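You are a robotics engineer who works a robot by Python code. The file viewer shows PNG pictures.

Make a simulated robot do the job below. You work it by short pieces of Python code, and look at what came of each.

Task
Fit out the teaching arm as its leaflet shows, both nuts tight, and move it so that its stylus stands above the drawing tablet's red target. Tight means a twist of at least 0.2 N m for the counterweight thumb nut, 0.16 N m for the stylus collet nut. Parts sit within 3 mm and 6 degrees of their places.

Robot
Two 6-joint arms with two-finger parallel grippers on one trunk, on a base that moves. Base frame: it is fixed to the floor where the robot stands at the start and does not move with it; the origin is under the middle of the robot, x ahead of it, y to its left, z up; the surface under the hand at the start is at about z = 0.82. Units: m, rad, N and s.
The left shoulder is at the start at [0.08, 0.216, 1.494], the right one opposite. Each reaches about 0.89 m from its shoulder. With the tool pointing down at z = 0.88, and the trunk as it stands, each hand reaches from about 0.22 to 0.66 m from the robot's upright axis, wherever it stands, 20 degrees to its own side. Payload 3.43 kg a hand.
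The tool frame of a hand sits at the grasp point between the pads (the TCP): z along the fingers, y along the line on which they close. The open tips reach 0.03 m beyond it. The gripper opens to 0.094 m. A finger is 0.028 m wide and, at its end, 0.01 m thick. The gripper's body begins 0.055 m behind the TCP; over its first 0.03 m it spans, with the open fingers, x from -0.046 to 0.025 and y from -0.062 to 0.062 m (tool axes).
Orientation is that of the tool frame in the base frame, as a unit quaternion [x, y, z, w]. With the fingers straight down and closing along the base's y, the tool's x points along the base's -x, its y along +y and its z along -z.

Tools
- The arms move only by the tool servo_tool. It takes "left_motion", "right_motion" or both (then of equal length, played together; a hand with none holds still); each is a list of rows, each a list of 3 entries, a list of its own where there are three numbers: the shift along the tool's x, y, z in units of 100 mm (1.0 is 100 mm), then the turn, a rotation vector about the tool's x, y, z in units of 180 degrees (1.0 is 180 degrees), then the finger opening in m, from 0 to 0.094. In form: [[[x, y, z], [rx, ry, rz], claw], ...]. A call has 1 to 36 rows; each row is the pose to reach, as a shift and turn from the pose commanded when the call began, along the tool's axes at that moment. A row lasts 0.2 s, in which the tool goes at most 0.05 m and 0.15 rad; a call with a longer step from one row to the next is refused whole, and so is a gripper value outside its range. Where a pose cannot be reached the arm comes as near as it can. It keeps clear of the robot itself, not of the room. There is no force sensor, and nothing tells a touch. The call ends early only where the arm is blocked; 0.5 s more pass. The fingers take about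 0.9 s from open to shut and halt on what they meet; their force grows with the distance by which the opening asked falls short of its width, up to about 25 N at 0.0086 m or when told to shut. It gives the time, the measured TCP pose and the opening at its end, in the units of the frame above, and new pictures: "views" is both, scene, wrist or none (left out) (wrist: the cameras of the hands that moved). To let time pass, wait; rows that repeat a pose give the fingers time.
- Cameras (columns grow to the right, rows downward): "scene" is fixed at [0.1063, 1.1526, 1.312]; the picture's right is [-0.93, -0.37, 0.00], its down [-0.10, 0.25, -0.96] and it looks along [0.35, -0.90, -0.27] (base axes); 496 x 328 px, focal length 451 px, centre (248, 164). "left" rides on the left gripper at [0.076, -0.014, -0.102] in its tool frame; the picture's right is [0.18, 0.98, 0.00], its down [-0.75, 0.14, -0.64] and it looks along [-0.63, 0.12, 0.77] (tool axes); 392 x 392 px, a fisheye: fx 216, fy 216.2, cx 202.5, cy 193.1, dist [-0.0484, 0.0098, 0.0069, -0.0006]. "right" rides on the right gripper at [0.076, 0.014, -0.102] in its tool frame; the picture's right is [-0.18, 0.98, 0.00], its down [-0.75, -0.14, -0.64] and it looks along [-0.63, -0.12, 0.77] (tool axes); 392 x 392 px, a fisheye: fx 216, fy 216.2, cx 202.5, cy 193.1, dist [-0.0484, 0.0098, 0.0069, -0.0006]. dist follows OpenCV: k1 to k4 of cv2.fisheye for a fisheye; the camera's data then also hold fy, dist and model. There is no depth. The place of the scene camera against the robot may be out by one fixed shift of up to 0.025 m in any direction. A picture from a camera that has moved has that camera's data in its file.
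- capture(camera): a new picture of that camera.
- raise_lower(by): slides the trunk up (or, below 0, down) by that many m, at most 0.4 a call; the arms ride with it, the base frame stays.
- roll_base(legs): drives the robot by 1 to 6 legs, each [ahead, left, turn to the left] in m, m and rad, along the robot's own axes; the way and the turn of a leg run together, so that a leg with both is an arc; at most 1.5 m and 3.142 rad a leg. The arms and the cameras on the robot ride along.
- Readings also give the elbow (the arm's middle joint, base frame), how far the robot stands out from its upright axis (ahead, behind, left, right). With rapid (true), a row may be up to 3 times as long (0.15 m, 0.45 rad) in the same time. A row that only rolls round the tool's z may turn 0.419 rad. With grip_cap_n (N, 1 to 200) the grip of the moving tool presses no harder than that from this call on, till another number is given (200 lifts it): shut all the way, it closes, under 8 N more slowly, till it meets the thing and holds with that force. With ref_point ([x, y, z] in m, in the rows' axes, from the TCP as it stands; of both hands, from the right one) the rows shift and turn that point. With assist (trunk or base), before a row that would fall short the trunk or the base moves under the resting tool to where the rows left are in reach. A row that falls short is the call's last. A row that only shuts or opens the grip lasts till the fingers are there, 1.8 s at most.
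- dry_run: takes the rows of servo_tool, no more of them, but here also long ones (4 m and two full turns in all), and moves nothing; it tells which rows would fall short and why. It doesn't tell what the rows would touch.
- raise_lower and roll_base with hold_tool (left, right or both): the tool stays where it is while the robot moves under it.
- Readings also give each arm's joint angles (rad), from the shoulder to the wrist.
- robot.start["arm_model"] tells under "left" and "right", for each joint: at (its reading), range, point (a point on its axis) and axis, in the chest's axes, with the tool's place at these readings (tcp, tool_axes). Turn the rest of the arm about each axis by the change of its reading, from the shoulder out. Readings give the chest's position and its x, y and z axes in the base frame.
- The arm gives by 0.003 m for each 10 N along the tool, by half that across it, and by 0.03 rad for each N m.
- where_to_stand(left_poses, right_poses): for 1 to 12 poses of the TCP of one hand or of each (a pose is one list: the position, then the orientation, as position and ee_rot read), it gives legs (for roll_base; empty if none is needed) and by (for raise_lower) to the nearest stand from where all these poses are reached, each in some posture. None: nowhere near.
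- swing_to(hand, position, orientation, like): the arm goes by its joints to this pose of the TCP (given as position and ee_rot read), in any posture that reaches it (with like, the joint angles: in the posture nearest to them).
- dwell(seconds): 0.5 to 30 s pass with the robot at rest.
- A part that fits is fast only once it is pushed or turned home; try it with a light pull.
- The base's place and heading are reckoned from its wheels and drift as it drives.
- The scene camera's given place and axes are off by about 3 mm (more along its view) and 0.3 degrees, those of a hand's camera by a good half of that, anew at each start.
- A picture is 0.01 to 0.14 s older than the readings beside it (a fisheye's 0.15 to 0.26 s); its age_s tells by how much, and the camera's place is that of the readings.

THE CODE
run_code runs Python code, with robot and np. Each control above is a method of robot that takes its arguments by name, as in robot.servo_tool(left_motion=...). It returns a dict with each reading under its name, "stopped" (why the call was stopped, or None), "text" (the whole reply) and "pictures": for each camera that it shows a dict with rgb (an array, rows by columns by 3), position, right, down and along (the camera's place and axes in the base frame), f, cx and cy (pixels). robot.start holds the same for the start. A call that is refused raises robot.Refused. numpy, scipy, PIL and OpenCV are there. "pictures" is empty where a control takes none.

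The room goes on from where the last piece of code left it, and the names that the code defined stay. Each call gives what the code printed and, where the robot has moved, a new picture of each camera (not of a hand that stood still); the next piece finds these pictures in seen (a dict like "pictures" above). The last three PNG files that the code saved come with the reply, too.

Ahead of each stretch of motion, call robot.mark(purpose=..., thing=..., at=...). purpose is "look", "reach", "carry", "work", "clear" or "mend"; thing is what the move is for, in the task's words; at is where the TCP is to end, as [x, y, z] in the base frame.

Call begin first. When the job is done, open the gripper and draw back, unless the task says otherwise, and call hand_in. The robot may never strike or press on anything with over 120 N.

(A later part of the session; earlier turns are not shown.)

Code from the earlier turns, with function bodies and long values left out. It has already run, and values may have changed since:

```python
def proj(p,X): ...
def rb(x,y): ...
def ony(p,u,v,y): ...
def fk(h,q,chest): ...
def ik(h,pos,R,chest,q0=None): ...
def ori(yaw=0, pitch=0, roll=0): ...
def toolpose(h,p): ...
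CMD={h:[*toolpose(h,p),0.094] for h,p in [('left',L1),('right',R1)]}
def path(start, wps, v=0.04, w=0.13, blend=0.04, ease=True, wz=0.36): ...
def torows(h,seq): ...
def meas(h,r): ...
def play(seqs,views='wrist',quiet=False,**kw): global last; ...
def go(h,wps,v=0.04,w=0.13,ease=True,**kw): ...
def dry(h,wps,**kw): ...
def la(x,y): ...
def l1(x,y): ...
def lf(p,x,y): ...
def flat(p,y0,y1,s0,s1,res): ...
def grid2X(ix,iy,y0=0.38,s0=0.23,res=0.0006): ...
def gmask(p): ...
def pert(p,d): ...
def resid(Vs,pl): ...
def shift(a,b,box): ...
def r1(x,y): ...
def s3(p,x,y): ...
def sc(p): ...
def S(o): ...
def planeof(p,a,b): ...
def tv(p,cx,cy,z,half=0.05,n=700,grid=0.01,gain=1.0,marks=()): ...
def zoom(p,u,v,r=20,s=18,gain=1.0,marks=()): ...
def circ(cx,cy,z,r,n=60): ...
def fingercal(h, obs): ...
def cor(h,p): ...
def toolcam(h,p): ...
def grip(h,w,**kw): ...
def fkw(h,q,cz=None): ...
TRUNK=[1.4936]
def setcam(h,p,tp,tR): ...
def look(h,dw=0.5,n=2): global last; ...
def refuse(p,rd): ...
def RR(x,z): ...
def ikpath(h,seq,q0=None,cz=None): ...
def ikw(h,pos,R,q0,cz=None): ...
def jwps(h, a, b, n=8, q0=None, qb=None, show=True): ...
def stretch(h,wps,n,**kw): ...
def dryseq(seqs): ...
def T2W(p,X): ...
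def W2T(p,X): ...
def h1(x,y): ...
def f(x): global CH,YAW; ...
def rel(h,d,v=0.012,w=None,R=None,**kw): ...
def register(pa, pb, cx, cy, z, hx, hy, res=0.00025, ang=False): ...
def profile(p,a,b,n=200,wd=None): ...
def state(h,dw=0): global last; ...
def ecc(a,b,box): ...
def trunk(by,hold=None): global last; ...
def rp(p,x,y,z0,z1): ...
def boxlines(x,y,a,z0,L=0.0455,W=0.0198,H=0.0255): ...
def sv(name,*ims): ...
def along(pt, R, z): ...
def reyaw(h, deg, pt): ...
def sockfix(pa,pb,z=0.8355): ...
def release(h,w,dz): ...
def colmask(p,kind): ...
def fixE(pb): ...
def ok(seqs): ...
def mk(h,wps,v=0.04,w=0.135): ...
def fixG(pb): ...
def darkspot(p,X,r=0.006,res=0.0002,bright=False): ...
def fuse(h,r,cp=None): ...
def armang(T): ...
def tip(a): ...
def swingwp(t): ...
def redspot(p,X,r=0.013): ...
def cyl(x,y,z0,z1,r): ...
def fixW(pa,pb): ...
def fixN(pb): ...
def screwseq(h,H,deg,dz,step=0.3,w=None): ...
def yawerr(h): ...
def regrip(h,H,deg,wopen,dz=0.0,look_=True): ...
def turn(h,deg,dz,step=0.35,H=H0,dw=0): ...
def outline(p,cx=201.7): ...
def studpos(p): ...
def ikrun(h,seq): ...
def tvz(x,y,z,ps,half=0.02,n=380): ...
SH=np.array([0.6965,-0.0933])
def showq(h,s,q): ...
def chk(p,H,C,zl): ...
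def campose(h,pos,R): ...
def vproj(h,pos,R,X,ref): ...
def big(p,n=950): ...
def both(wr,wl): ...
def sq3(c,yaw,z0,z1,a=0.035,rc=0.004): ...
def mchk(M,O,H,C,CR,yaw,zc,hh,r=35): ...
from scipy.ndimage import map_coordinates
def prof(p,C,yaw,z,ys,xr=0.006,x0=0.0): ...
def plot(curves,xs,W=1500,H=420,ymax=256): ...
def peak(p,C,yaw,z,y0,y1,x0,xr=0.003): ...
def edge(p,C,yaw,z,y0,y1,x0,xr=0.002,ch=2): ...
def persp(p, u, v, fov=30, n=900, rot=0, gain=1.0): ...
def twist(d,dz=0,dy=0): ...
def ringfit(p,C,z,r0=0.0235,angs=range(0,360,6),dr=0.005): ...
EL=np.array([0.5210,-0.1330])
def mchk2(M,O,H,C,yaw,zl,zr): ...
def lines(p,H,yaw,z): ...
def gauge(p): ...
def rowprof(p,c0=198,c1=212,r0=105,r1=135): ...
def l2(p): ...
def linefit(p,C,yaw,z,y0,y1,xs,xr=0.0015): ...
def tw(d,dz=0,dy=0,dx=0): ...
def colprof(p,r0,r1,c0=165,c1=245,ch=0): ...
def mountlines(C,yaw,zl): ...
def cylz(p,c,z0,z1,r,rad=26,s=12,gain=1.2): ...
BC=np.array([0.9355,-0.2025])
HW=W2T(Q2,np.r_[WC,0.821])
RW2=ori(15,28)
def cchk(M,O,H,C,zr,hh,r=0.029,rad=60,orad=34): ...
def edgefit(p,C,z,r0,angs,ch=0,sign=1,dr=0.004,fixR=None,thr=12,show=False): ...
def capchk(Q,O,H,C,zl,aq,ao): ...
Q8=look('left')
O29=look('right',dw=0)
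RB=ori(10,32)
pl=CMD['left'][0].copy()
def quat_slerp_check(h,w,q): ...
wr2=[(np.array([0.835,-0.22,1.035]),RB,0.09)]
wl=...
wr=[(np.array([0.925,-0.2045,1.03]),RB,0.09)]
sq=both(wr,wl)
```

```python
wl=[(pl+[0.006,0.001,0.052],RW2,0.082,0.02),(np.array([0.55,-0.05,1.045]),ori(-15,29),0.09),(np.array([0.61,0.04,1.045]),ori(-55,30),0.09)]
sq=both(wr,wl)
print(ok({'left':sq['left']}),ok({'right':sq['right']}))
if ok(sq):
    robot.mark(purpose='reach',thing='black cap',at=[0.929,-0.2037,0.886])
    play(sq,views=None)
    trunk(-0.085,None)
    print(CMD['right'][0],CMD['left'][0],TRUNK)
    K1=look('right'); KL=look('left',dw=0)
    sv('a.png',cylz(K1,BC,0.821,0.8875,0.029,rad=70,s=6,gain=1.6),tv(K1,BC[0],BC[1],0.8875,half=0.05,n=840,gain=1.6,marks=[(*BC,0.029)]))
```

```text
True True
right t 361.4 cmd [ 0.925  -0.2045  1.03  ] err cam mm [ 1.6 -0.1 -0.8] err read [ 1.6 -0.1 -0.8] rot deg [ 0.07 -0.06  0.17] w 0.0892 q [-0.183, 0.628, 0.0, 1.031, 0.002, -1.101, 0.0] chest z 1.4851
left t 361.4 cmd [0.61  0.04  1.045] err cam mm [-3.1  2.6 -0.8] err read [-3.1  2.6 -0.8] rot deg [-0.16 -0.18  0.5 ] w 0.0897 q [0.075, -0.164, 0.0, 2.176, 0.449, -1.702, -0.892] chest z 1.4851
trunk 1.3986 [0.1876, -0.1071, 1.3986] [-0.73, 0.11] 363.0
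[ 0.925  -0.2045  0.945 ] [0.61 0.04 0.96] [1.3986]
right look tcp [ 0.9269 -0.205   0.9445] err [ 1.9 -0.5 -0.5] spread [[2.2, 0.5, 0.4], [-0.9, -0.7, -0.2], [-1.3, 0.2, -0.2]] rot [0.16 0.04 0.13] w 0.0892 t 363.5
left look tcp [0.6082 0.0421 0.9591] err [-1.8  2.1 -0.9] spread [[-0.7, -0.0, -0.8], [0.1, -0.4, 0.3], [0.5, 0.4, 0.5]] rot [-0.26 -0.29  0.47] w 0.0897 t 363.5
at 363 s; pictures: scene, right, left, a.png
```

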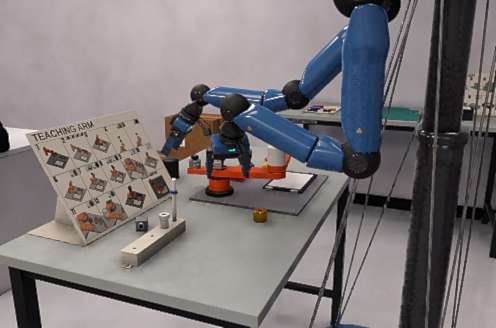

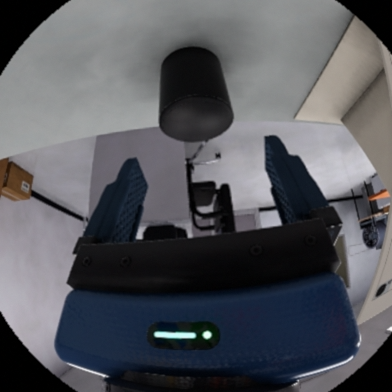

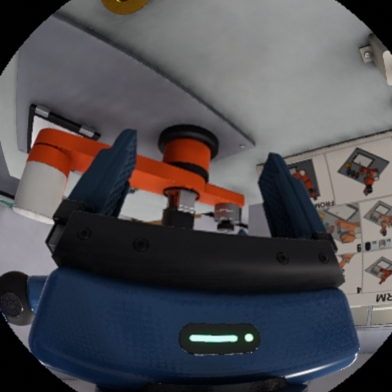

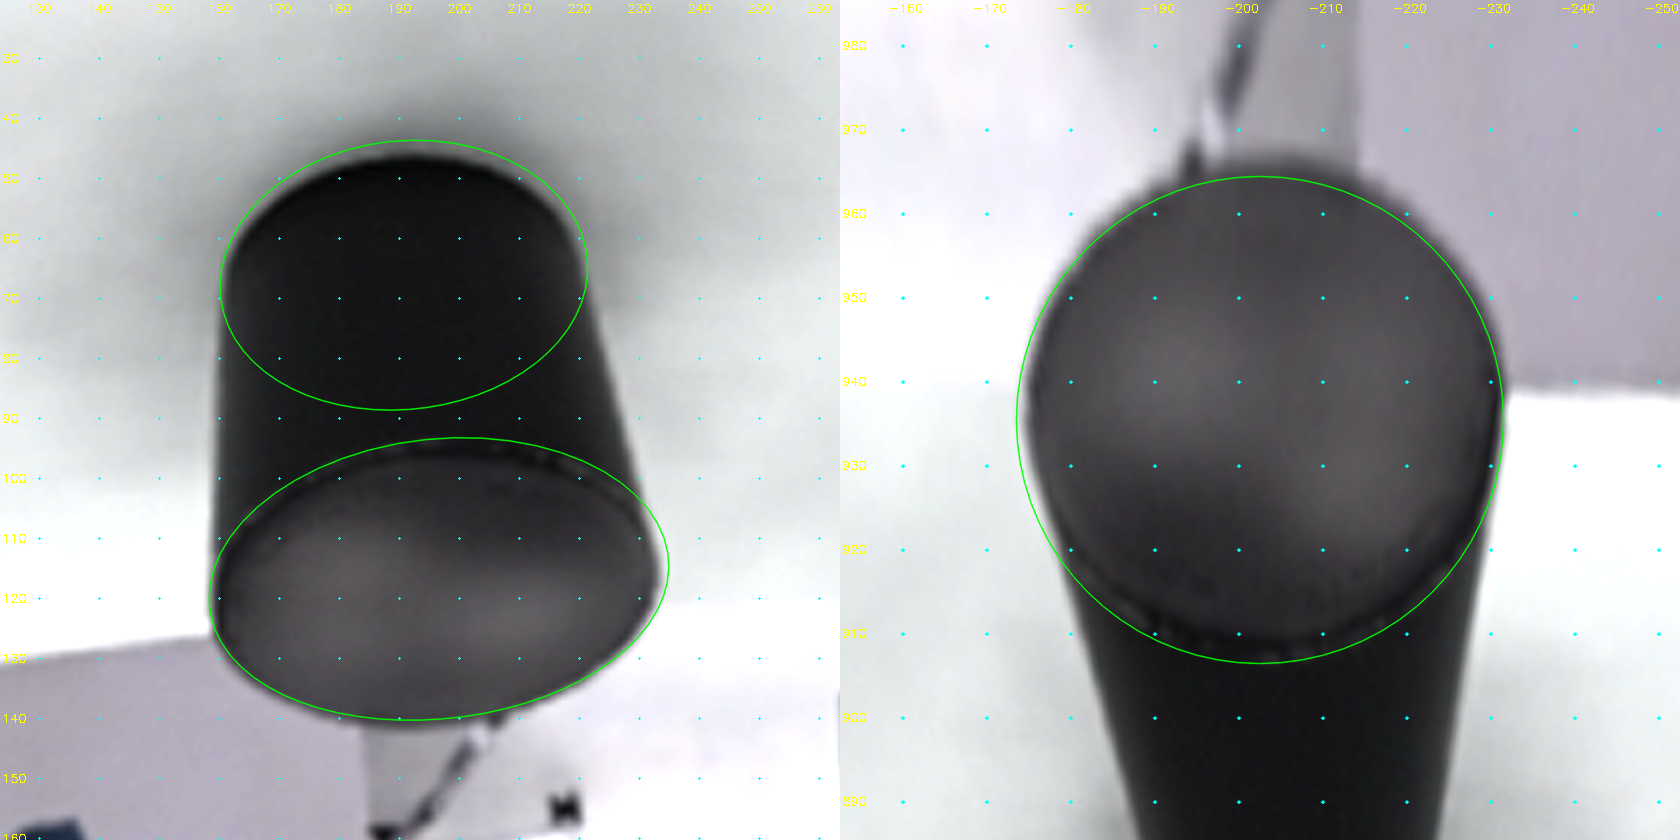

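```python
print(edgefit(K1,BC,0.821,0.029,range(110,270,5),ch=1,sign=1,dr=0.005,fixR=0.029))
BC=np.array([0.938,-0.2032])
pg=np.r_[BC-0.0065*np.array([np.cos(0.1745),np.sin(0.1745)]),0.8865]
w_=[(pg-[0.0015,-0.0003,0],RB,0.082,0.018)]
if ok({'right':mk('right',w_)}):
    go('right',w_,views=None)
    K2=look('right')
    f=edgefit(K2,BC,0.821,0.029,range(110,270,5),ch=1,sign=1,dr=0.005,fixR=0.029); print(f,W2T(K2,np.r_[f[0],0.821]))
    sv('a.png',cylz(K2,BC,0.821,0.8875,0.029,rad=75,s=6,gain=1.5))
```

```text
(array([ 0.9384, -0.2029]), 0.029, 32, 0.07)
right t 364.8 cmd [ 0.9301 -0.204   0.8865] err cam mm [ 2.5  1.9 -1.5] err read [ 2.5  1.9 -1.5] rot deg [0.26 0.32 0.23] w 0.082 q [-0.183, 0.698, 0.0, 0.71, 0.002, -0.853, 0.002] chest z 1.3986
right look tcp [ 0.9319 -0.2033  0.8842] err [ 1.8  0.8 -2.3] spread [[0.6, 1.2, 0.9], [-0.5, -0.8, -1.4], [-0.2, -0.4, 0.6]] rot [0.15 0.27 0.19] w 0.082 t 365.3
(array([ 0.9385, -0.2026]), 0.029, 32, 0.09) [ 0.02765307 -0.00073305  0.05725917]
at 365 s; pictures: scene, right, a.png
```

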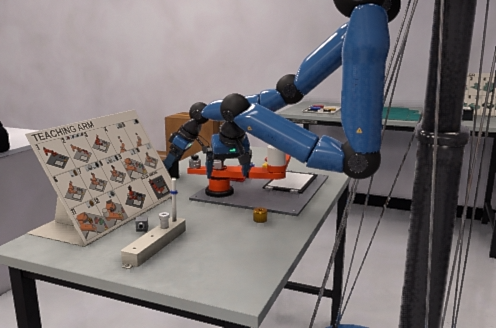

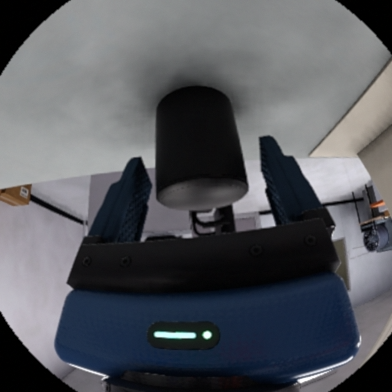

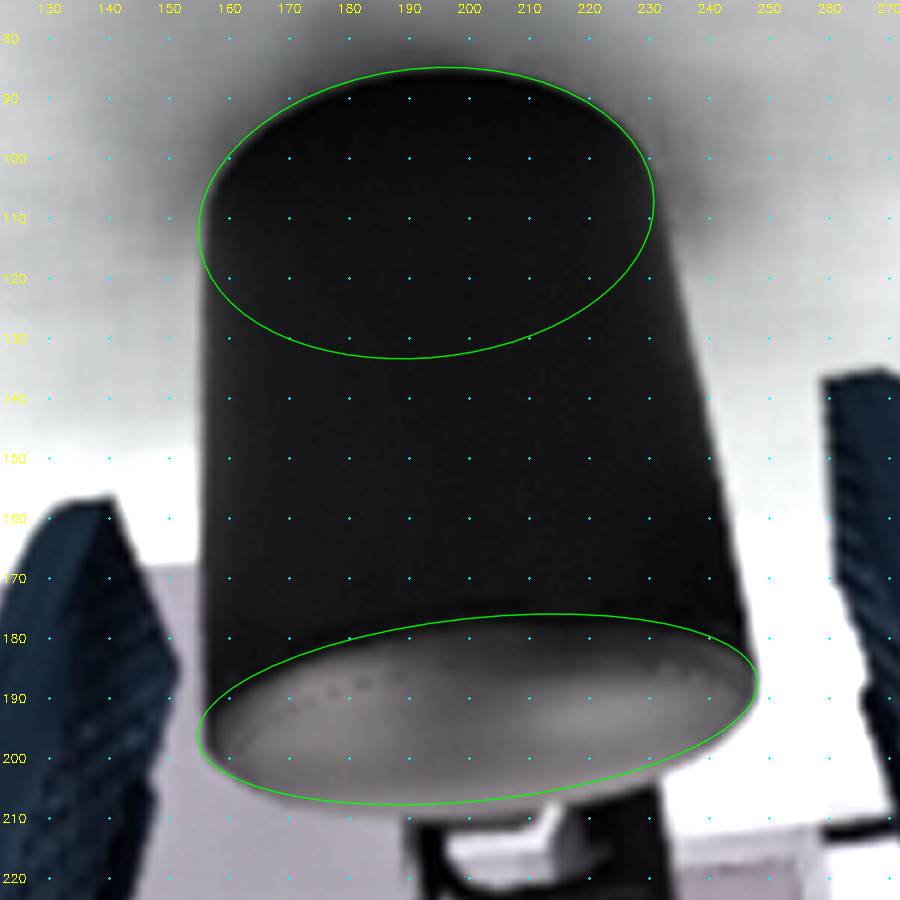

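```python
grip('right',0.0)
K3=look('right',dw=0)
f=edgefit(K3,BC,0.821,0.029,range(110,270,5),ch=1,sign=1,dr=0.005,fixR=0.029); HB=W2T(K3,np.r_[f[0],0.821]); print(f,HB)
RB2=ori(50,32)
tgt=np.r_[SH,0.9135]-RB2@HB; print(tgt)
robot.mark(purpose='carry',thing='black cap',at=list(map(float,tgt)))
trunk(0.085,None)
p0=CMD['right'][0].copy()
hov=tgt+[0,0,0.072]
wr=[(np.array([0.86,-0.19,1.03]),ori(20,32),0.0),(np.array([0.76,-0.14,1.052]),ori(40,32),0.0),(hov,RB2,0.0,0.025)]
s=mk('right',wr)
for a in s: print(np.round(a[0]+a[1]@HB,3))
if ok({'right':mk('right',wr+[(tgt,RB2,0.0)])}):
    go('right',wr,views=None)
    K4=look('right'); KL=look('left',dw=0)
    Xw=T2W(K4,HB); print('held',Xw)
    print('K ring',edgefit(K4,SH,0.9135,0.0258,range(130,330,5),fixR=0.0258))
    print('K rim',edgefit(K4,Xw,Xw[2],0.029,range(150,310,5),ch=0,sign=1,thr=4,fixR=0.029))
    print('L ring',edgefit(KL,SH,0.9135,0.0258,range(40,210,5),fixR=0.0258))
    mm=[circ(*Xw,0.029),circ(*SH,0.9135,0.0258)]
    u,v=proj(KL,np.r_[SH,0.96]); u2,v2=proj(K4,np.r_[SH,0.95])
    sv('a.png',zoom(K4,u2,v2,r=60,s=7,gain=1.5,marks=mm),zoom(KL,u,v,r=45,s=10,gain=1.4,marks=mm))
```

```text
right width 0.0578 t 366.6
right look tcp [ 0.9317 -0.2034  0.8854] err [ 1.6  0.6 -1.1] spread [[0.3, -0.1, 0.8], [0.2, -0.4, -0.6], [-0.6, 0.5, -0.2]] rot [ 0.26 -0.12  0.12] w 0.0578 t 366.6
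(array([ 0.9387, -0.2035]), 0.029, 32, 0.16) [ 0.02841349 -0.0015866   0.0581797 ]
[ 0.69095572 -0.0974391   0.97789604]
trunk 1.4836 [0.1879, -0.1088, 1.4834] [-0.815, 0.025] 368.2
[ 0.926 -0.202  0.916]
[ 0.9   -0.196  0.938]
[ 0.869 -0.188  0.96 ]
[ 0.835 -0.173  0.973]
[ 0.8   -0.154  0.98 ]
[ 0.768 -0.137  0.986]
[ 0.744 -0.123  0.987]
[ 0.723 -0.11   0.986]
[ 0.704 -0.098  0.986]
[ 0.696 -0.093  0.985]
right t 370.8 cmd [ 0.691  -0.0974  1.0499] err cam mm [ 1.4 -1.2 -2.1] err read [ 1.4 -1.2 -2.1] rot deg [-0.09 -0.07  0.17] w 0.0578 q [-0.384, 0.113, 0.0, 1.873, 0.253, -1.485, -0.452] chest z 1.4835
right look tcp [ 0.6917 -0.0991  1.0484] err [ 0.8 -1.6 -1.5] spread [[0.7, 0.2, -0.4], [-0.2, -0.6, -0.1], [-0.4, 0.4, 0.5]] rot [-0.09 -0.11  0.13] w 0.0578 t 371.3
left look tcp [0.6073 0.0437 1.0452] err [-2.7  3.7  0.2] spread [[-0.6, 0.8, 0.3], [0.4, -1.2, -0.1], [0.2, 0.4, -0.1]] rot [-0.22 -0.22  0.48] w 0.0897 t 371.3
held [ 0.69737035 -0.09502328  0.98398958]
K ring (array([ 0.6965, -0.0924]), 0.0258, 40, 0.11)
K rim (array([ 0.6974, -0.095 ]), 0.029, 21, 0.19)
L ring (array([ 0.6953, -0.0919]), 0.0258, 34, 0.21)
at 371 s; pictures: scene, right, left, a.png
```

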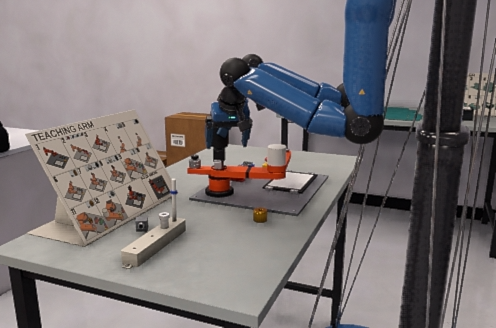

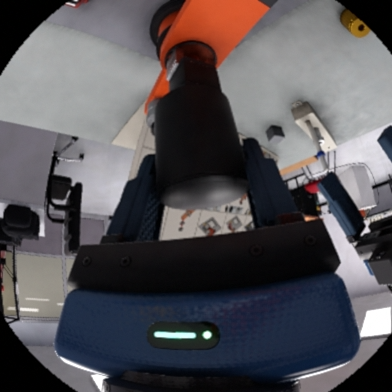

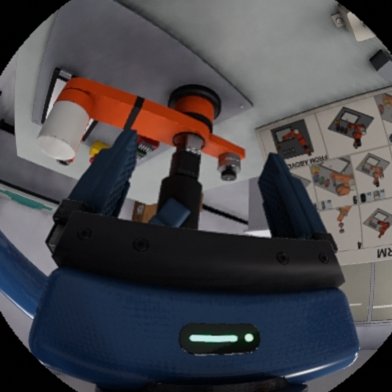

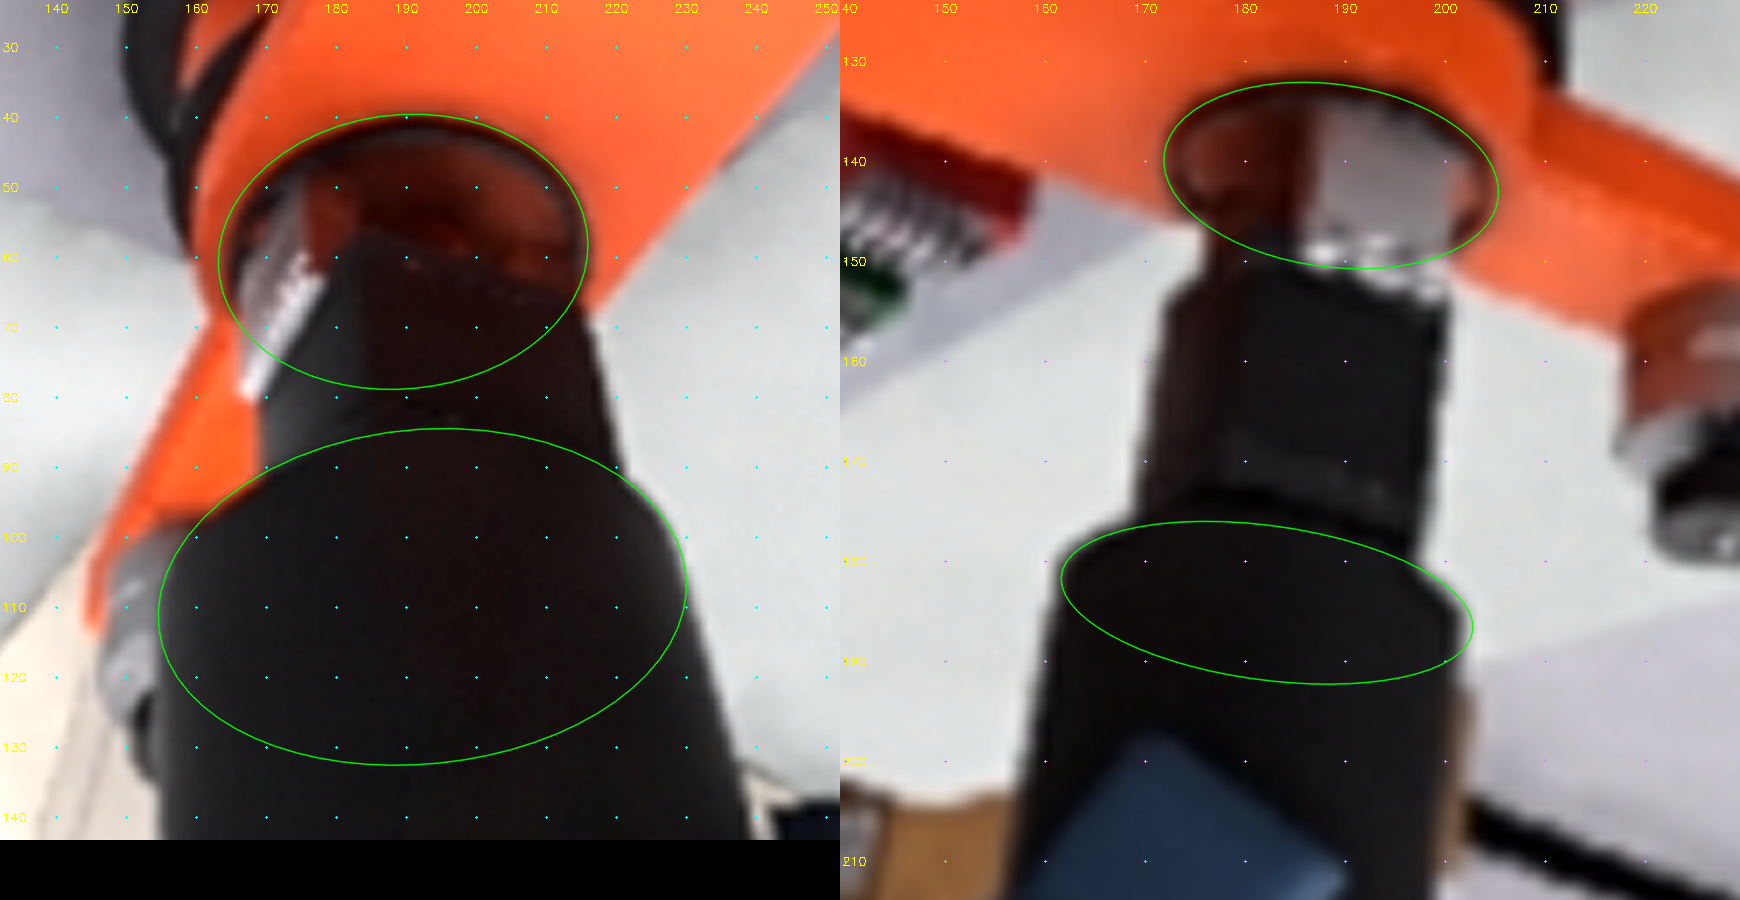

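```python
p0=CMD['right'][0].copy(); d=np.array([-0.0005,0.0026,0])
go('right',[(p0+d+[0,0,-0.002],RB2,0.0,0.003),(p0+d+[0,0,-0.059],RB2,0.0,0.009)],views=None)
def bchk():
    K=look('right'); KL=look('left',dw=0)
    Xw=T2W(K,HB); print('held',np.round(Xw,4))
    for nm,f in (('K ring',lambda:edgefit(K,SH,0.9135,0.0258,range(165,295,4),fixR=0.0258)),('L ring',lambda:edgefit(KL,SH,0.9135,0.0258,range(60,190,4),fixR=0.0258))):
        try: print(nm,f())
        except Exception: print(nm,'none')
    # cap's side edges in the left view
    t=np.radians(33); e=np.array([np.cos(t),np.sin(t),0]); o=[]
    for s in (1,-1):
        rs=np.arange(0.024,0.036,0.0001); c=np.mean([map_coordinates(KL['rgb'].astype(float)[...,0],np.array([proj(KL,Xw+[0,0,h]+s*e*r) for r in rs]).T[::-1],order=3) for h in (0.004,0.008,0.012)],0)
        o.append(rs[np.argmax(np.gradient(c))])
    print('cap sides in left view',np.round(np.array(o)*1e3,1),'offset along 33deg',round((o[0]-o[1])/2*1e3,2))
    mm=[circ(*Xw,0.029),circ(*SH,0.9135,0.0258)]
    u,v=proj(KL,np.r_[SH,0.925]); u2,v2=proj(K,np.r_[SH,0.92])
    sv('a.png',zoom(K,u2,v2,r=50,s=9,gain=1.5,marks=mm),zoom(KL,u,v,r=30,s=15,gain=1.4,marks=mm))
    return K,KL
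K5,KL5=bchk()
```

```text
right t 373.5 cmd [ 0.6905 -0.0948  0.9909] err cam mm [ 1.6  0.3 -2.6] err read [ 1.6  0.3 -2.6] rot deg [-0.13 -0.09 -0.06] w 0.0578 q [-0.393, 0.084, 0.0, 1.721, 0.258, -1.306, -0.489] chest z 1.4835
right look tcp [ 0.6918 -0.0946  0.9882] err [ 1.3  0.3 -2.7] spread [[0.4, 0.2, -0.3], [-0.1, -1.1, 0.8], [-0.3, 0.9, -0.5]] rot [-0.09 -0.07  0.09] w 0.0578 t 374.0
left look tcp [0.6073 0.0437 1.0452] err [-2.7  3.7  0.2] spread [[-0.5, 0.8, 0.3], [0.3, -1.2, -0.1], [0.2, 0.4, -0.1]] rot [-0.22 -0.22  0.48] w 0.0897 t 374.0
held [ 0.6974 -0.0905  0.9238]
K ring (array([ 0.6965, -0.0917]), 0.0258, 33, 0.09)
L ring (array([ 0.6954, -0.0916]), 0.0258, 33, 0.29)
cap sides in left view [26.8 30.6] offset along 33deg -1.9
at 374 s; pictures: scene, right, a.png
```

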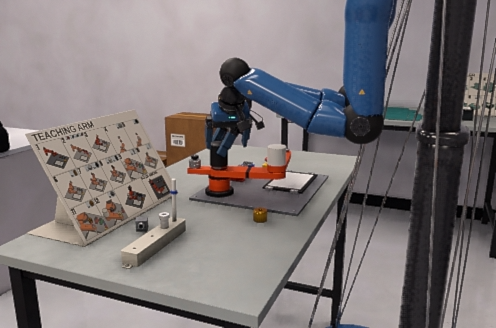

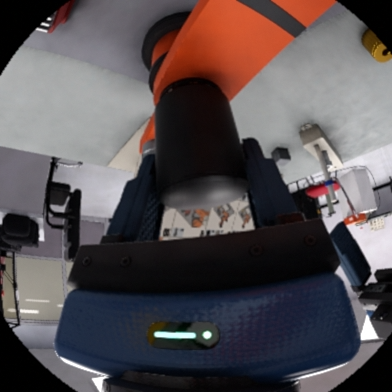

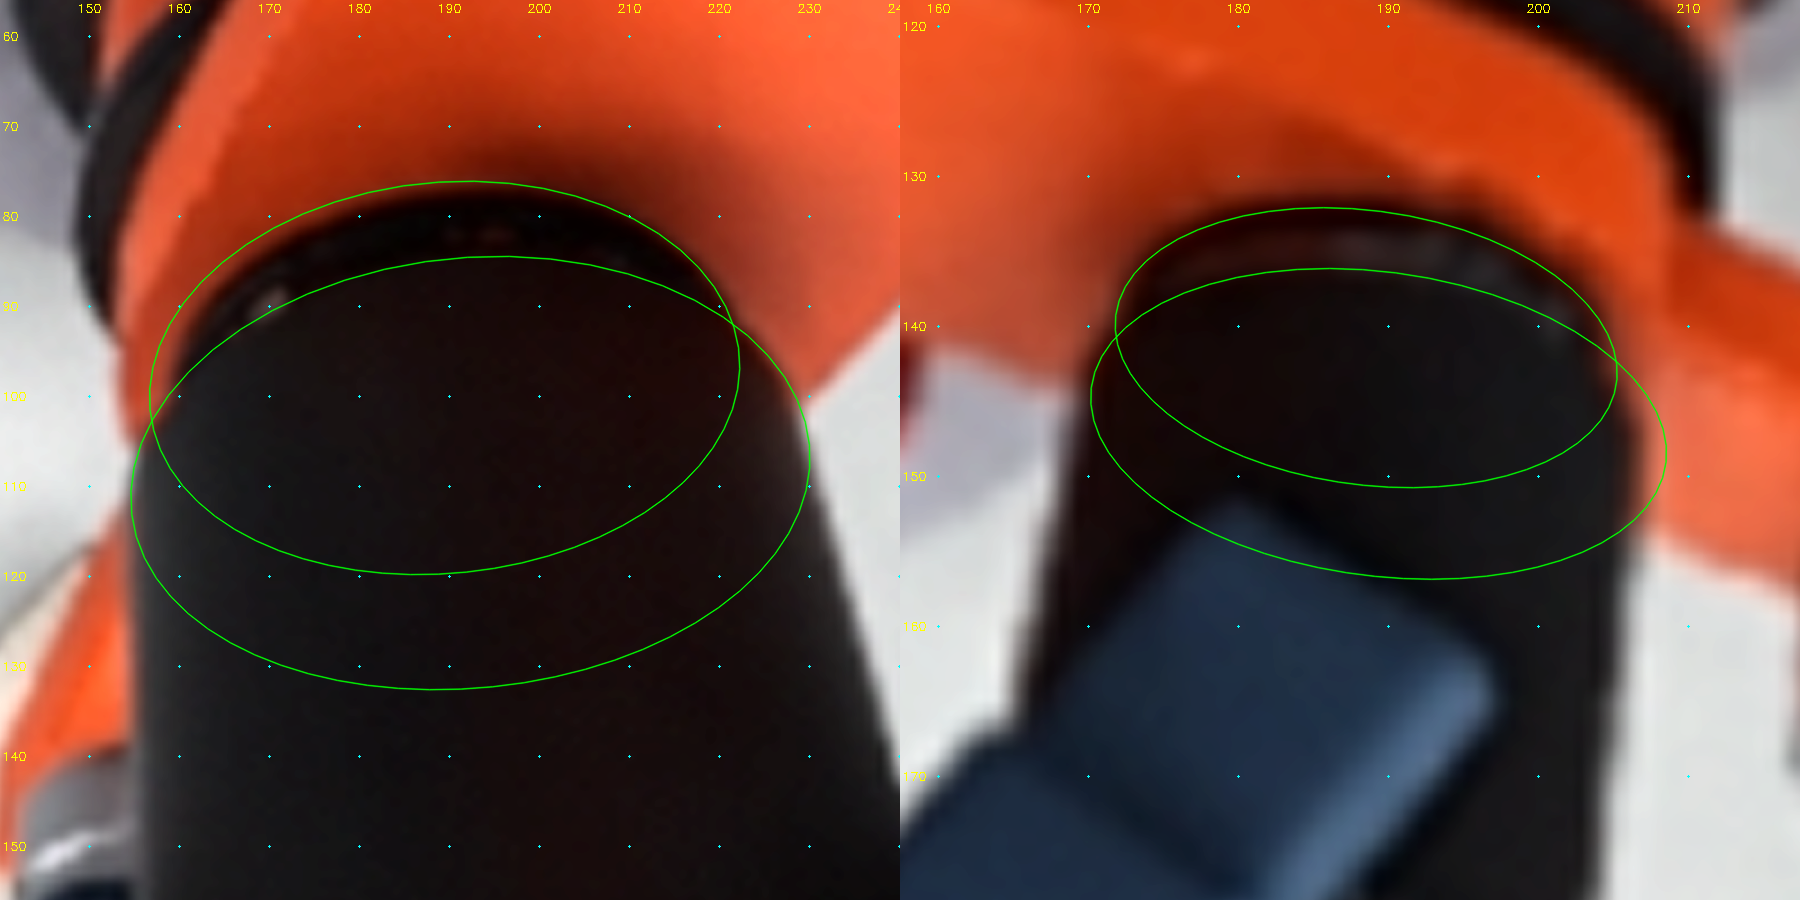

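```python
robot.mark(purpose='work',thing='black cap',at=list(map(float,CMD['right'][0]+[0,0,-0.0105])))
rel('right',[-0.0004,-0.0005,-0.0115],v=0.003)
K6,KL6=bchk()
```

```text
right look tcp [ 0.6918 -0.096   0.9815] err [ 1.8 -0.7  2.1] spread [[1.1, 1.8, 0.0], [0.1, -1.1, 0.0], [-1.2, -0.7, -0.1]] rot [ 0.27 -0.1   0.05] w 0.0578 t 375.9
left look tcp [0.6068 0.0431 1.045 ] err [-3.2  3.1  0. ] spread [[-0.0, -0.1, 0.4], [1.0, -0.6, -0.2], [-1.0, 0.7, -0.2]] rot [-0.22 -0.25  0.51] w 0.0897 t 375.9
held [ 0.6975 -0.0916  0.9171]
K ring (array([ 0.6958, -0.0922]), 0.0258, 28, 0.31)
L ring (array([ 0.6954, -0.0916]), 0.0258, 28, 0.16)
cap sides in left view [27.4 30.5] offset along 33deg -1.55
at 376 s; pictures: scene, right, a.png
```

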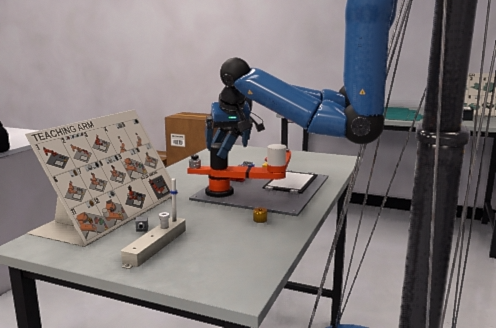

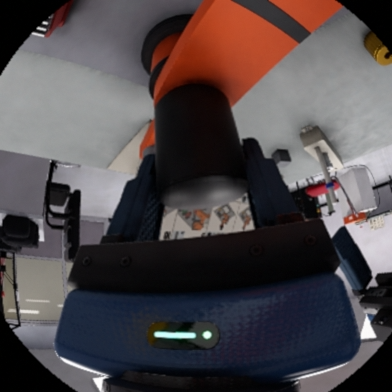

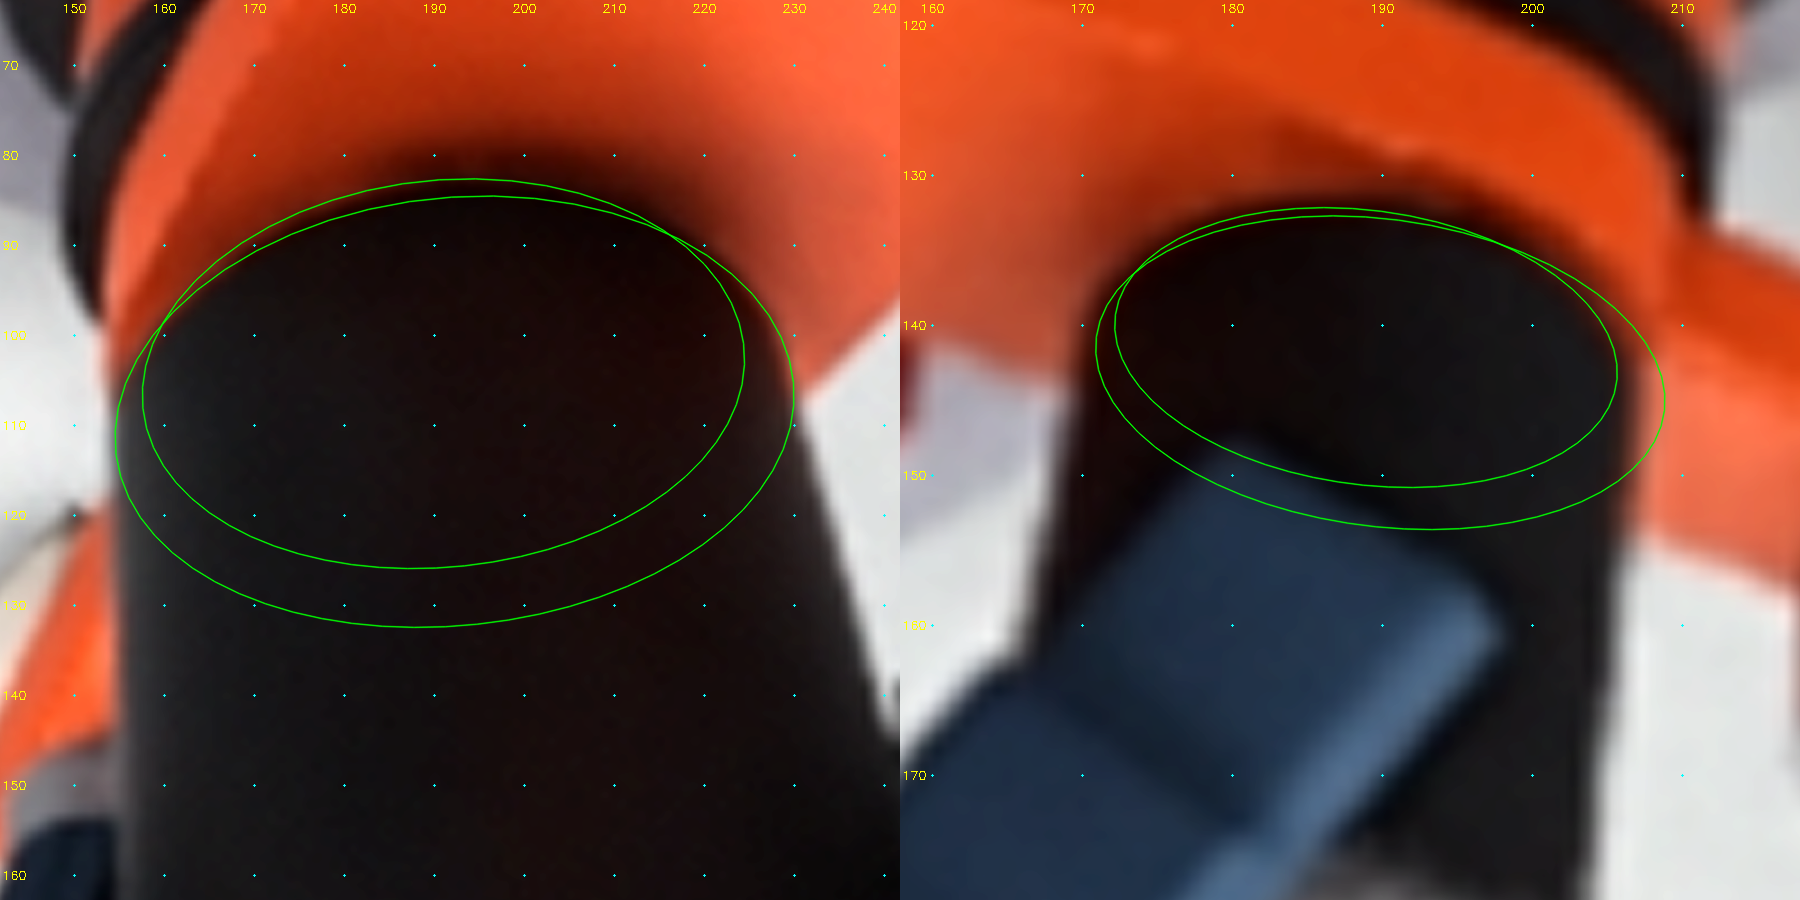

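```python
p0=CMD['right'][0].copy()
seq=[(p0+[-0.0004,0,0.0028],RB2,0.0),(p0+[-0.0009,0.0004,0.0032],RB2,0.0),(p0+[-0.0014,0.0003,0.0030],RB2,0.0),(p0+[-0.0018,-0.0003,0.0026],RB2,0.0),(p0+[-0.0018,0,0.002],RB2,0.0)]
play({'right':seq},views=None)
K7,KL7=bchk()
```

```text
right t 377.0 cmd [ 0.6883 -0.0953  0.9814] err cam mm [ 2.1  1.3 -0.5] err read [ 2.1  1.3 -0.5] rot deg [-0.01 -0.16  0.05] w 0.0578 q [-0.396, 0.073, 0.0, 1.705, 0.258, -1.279, -0.494] chest z 1.4831
right look tcp [ 0.6893 -0.0951  0.9804] err [ 1.1  0.2 -1. ] spread [[1.1, 1.2, 0.4], [-0.4, -0.7, -0.1], [-0.7, -0.6, -0.3]] rot [-0.02 -0.27 -0.01] w 0.0578 t 377.5
left look tcp [0.6079 0.0428 1.0452] err [-2.1  2.8  0.2] spread [[-0.2, 0.1, 0.2], [-0.3, -0.4, -0.2], [0.5, 0.3, -0.0]] rot [-0.21 -0.22  0.49] w 0.0897 t 377.5
held [ 0.6952 -0.091   0.9161]
K ring (array([ 0.6953, -0.0927]), 0.0258, 26, 0.35)
L ring (array([ 0.6944, -0.0901]), 0.0258, 19, 0.51)
cap sides in left view [27.3 29.9] offset along 33deg -1.3
at 378 s; pictures: scene, a.png
```

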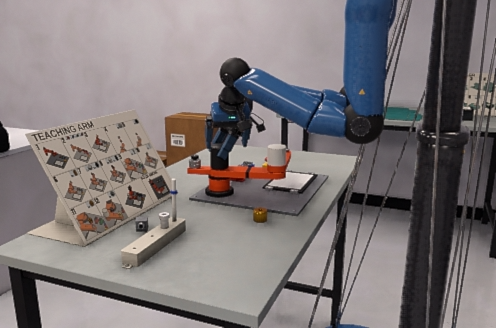

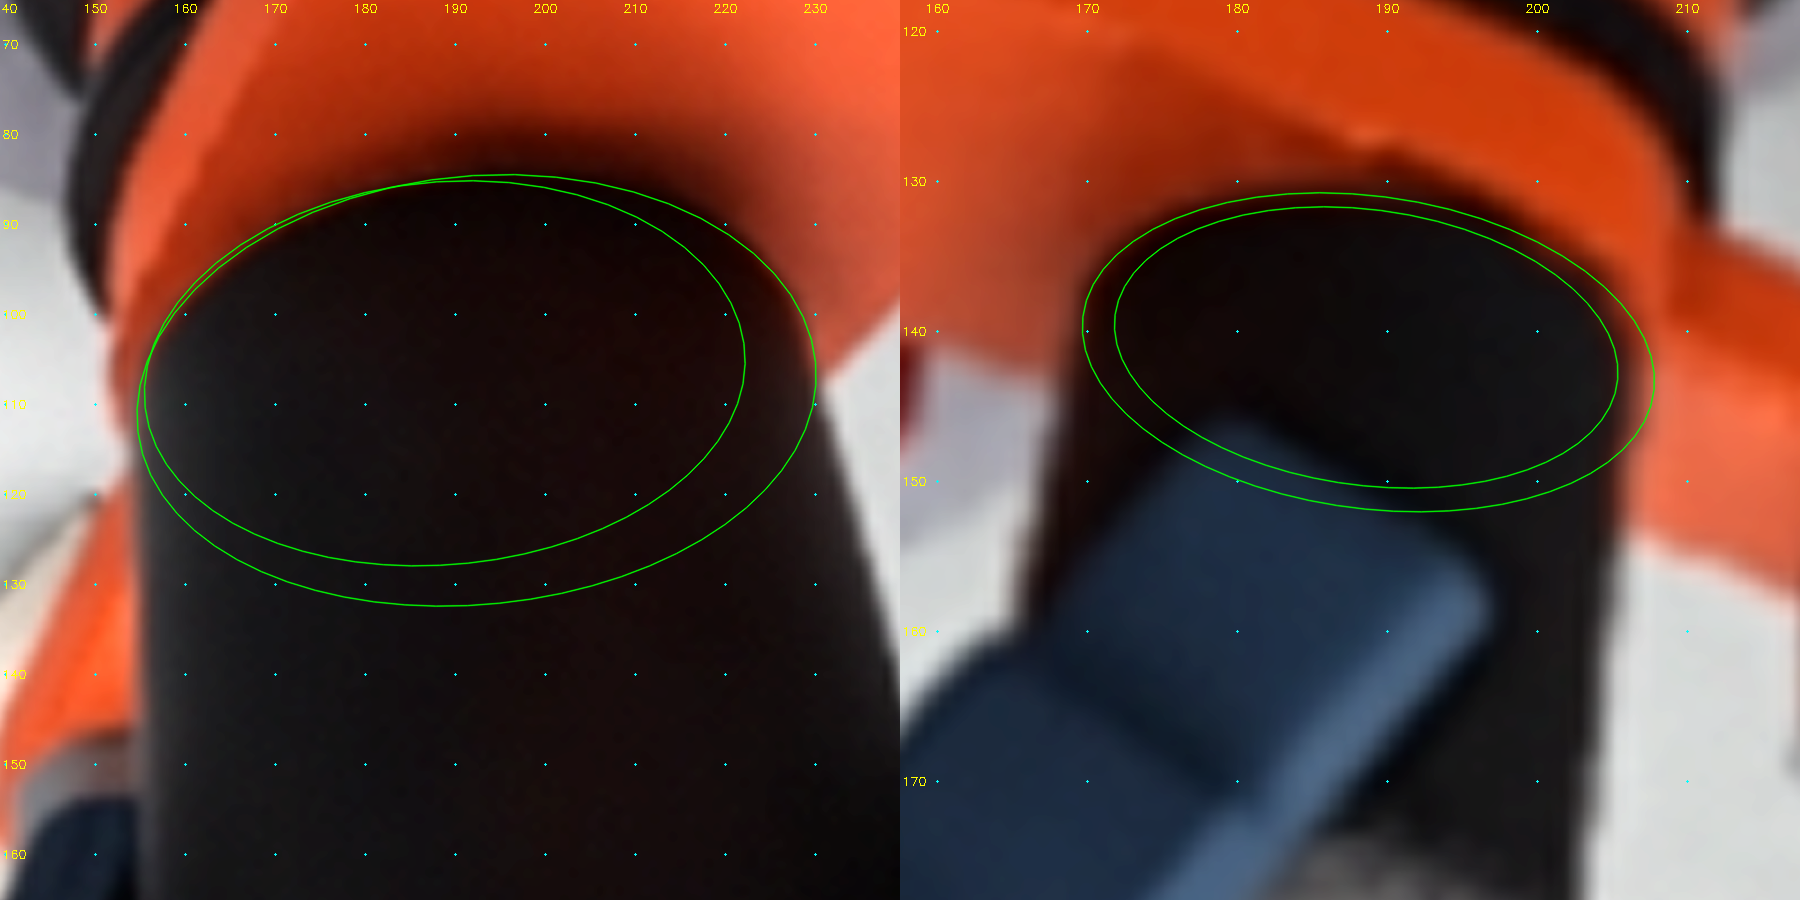

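```python
rel('right',[0.0004,-0.0002,-0.0095],v=0.003)
K8,KL8=bchk()
```

```text
right look tcp [ 0.6899 -0.0949  0.9797] err [1.2 0.6 7.8] spread [[0.1, 0.7, 0.7], [1.4, -1.2, -0.4], [-1.5, 0.5, -0.3]] rot [ 0.36 -0.81  0.11] w 0.0578 t 379.2
left look tcp [0.6061 0.0433 1.045 ] err [-3.9  3.3  0. ] spread [[-0.5, 0.1, -0.0], [1.8, -0.8, -0.2], [-1.3, 0.7, 0.2]] rot [-0.22 -0.31  0.52] w 0.0897 t 379.2
held [ 0.6963 -0.0903  0.9154]
K ring (array([ 0.6944, -0.092 ]), 0.0258, 33, 0.47)
L ring (array([ 0.6923, -0.088 ]), 0.0258, 6, 0.23)
cap sides in left view [27.2 30.4] offset along 33deg -1.6
at 379 s; pictures: scene, a.png
```

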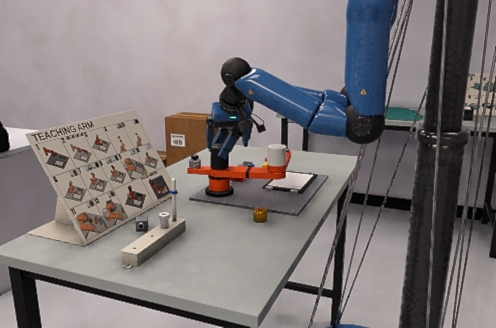

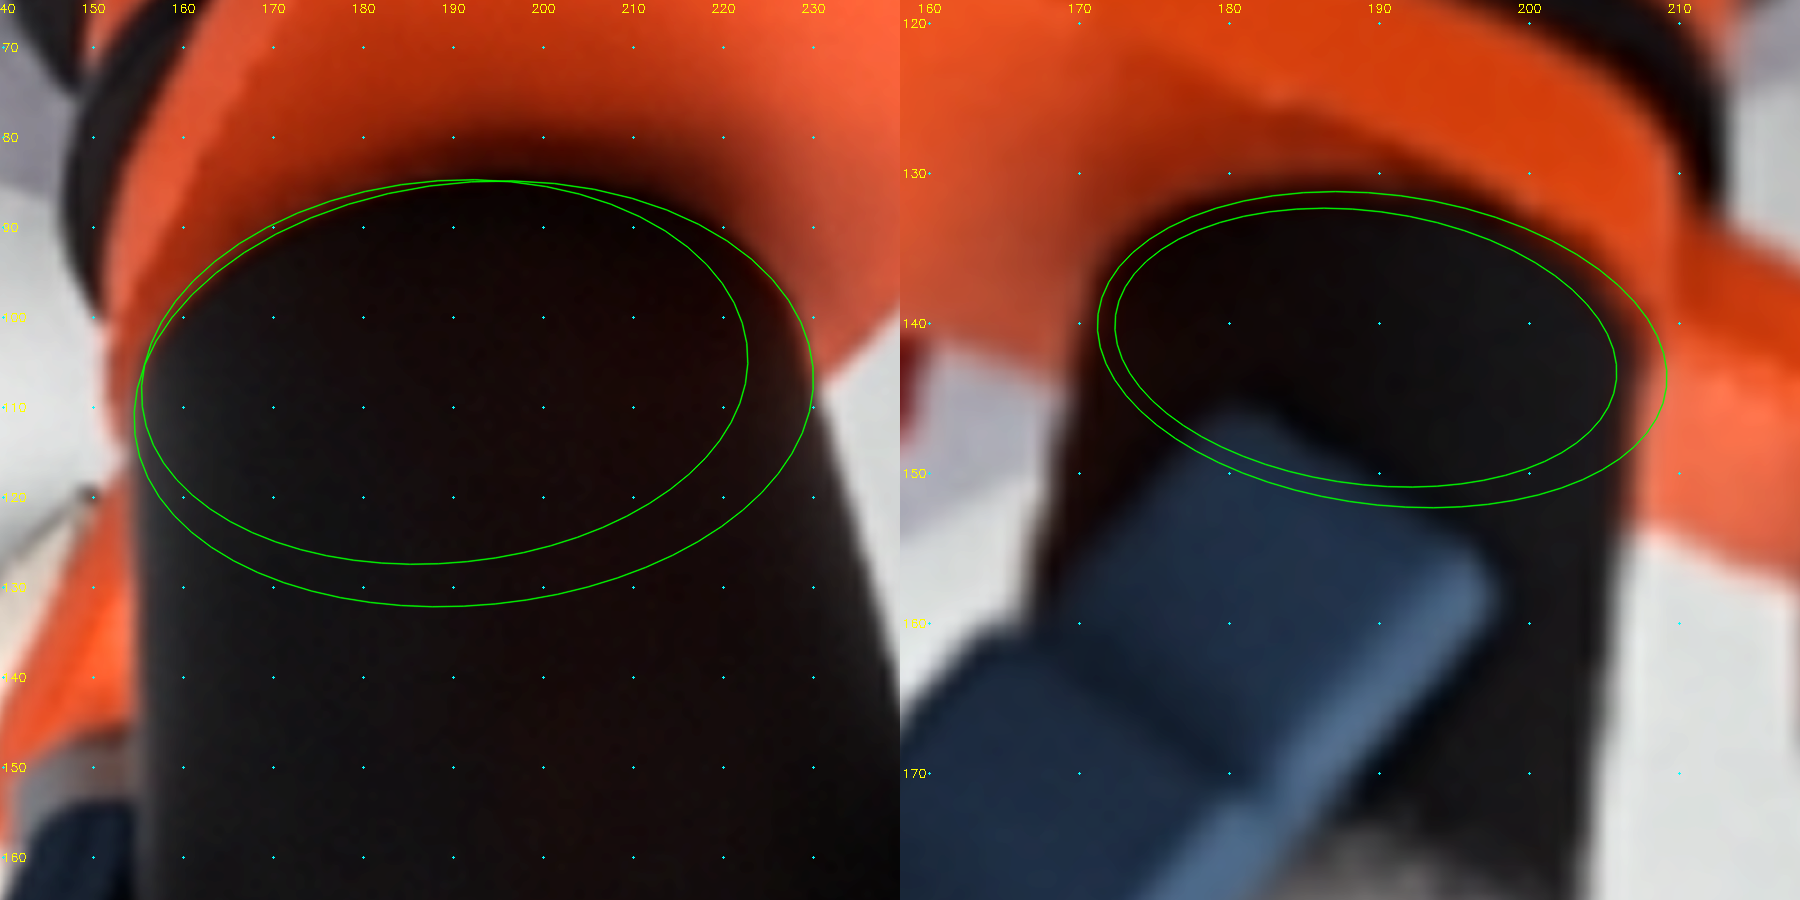

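```python
def linkpos(K,z=0.9135):
    X=T2W(K,HB); t=np.radians(13); e1=np.array([np.cos(t),np.sin(t),0]); e2_=np.array([-np.sin(t),np.cos(t),0])
    g=K['rgb'].astype(float); c0=np.r_[X[:2],z]
    def sc(P,ch): 
        uv=np.array([proj(K,x) for x in P]); return map_coordinates(g@np.array(ch,float),[uv[:,1],uv[:,0]],order=3)
    ys=np.arange(0.018,0.036,0.0001)
    cp=np.mean([sc([c0+e1*x+e2_*y for y in ys],(1,0,-1)) for x in (-0.04,-0.05,-0.06)],0); yp=ys[np.argmin(np.gradient(cp))]
    cm=np.mean([sc([c0+e1*x-e2_*y for y in ys],(1,0,0)) for x in (-0.04,-0.05,-0.06)],0); ym=ys[np.argmax(np.abs(np.gradient(cm)))]
    xs=np.arange(-0.105,-0.075,0.0001)
    cx=np.mean([sc([c0+e1*x+e2_*y for x in xs],(1,0,0)) for y in (-0.005,0.005,0.015)],0); d=np.gradient(cx)
    return np.round(np.array([yp,-ym,xs[np.argmin(d)],xs[np.argmax(d)]])*1e3,2),np.round(X,4)
for nm,K in (('K4',K4),('K5',K5),('K6',K6),('K7',K7),('K8',K8)): print(nm,*linkpos(K))
sv('a.png',tv(K5,0.66,-0.10,0.9135,half=0.08,n=900,grid=0.01),tv(K8,0.66,-0.10,0.9135,half=0.08,n=900,grid=0.01))
```

```text
K4 [ 32.5 -31.4 -75.5 -79.2] [ 0.6974 -0.095   0.984 ]
K5 [  28.4  -35.7 -101.3  -89.9] [ 0.6974 -0.0905  0.9238]
K6 [  28.7  -35.4 -101.1 -102.3] [ 0.6975 -0.0916  0.9171]
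K7 [  28.   -35.9  -99.3 -102.7] [ 0.6952 -0.091   0.9161]
K8 [  27.5  -35.9  -99.5 -103.9] [ 0.6963 -0.0903  0.9154]
at 379 s; pictures: a.png
```

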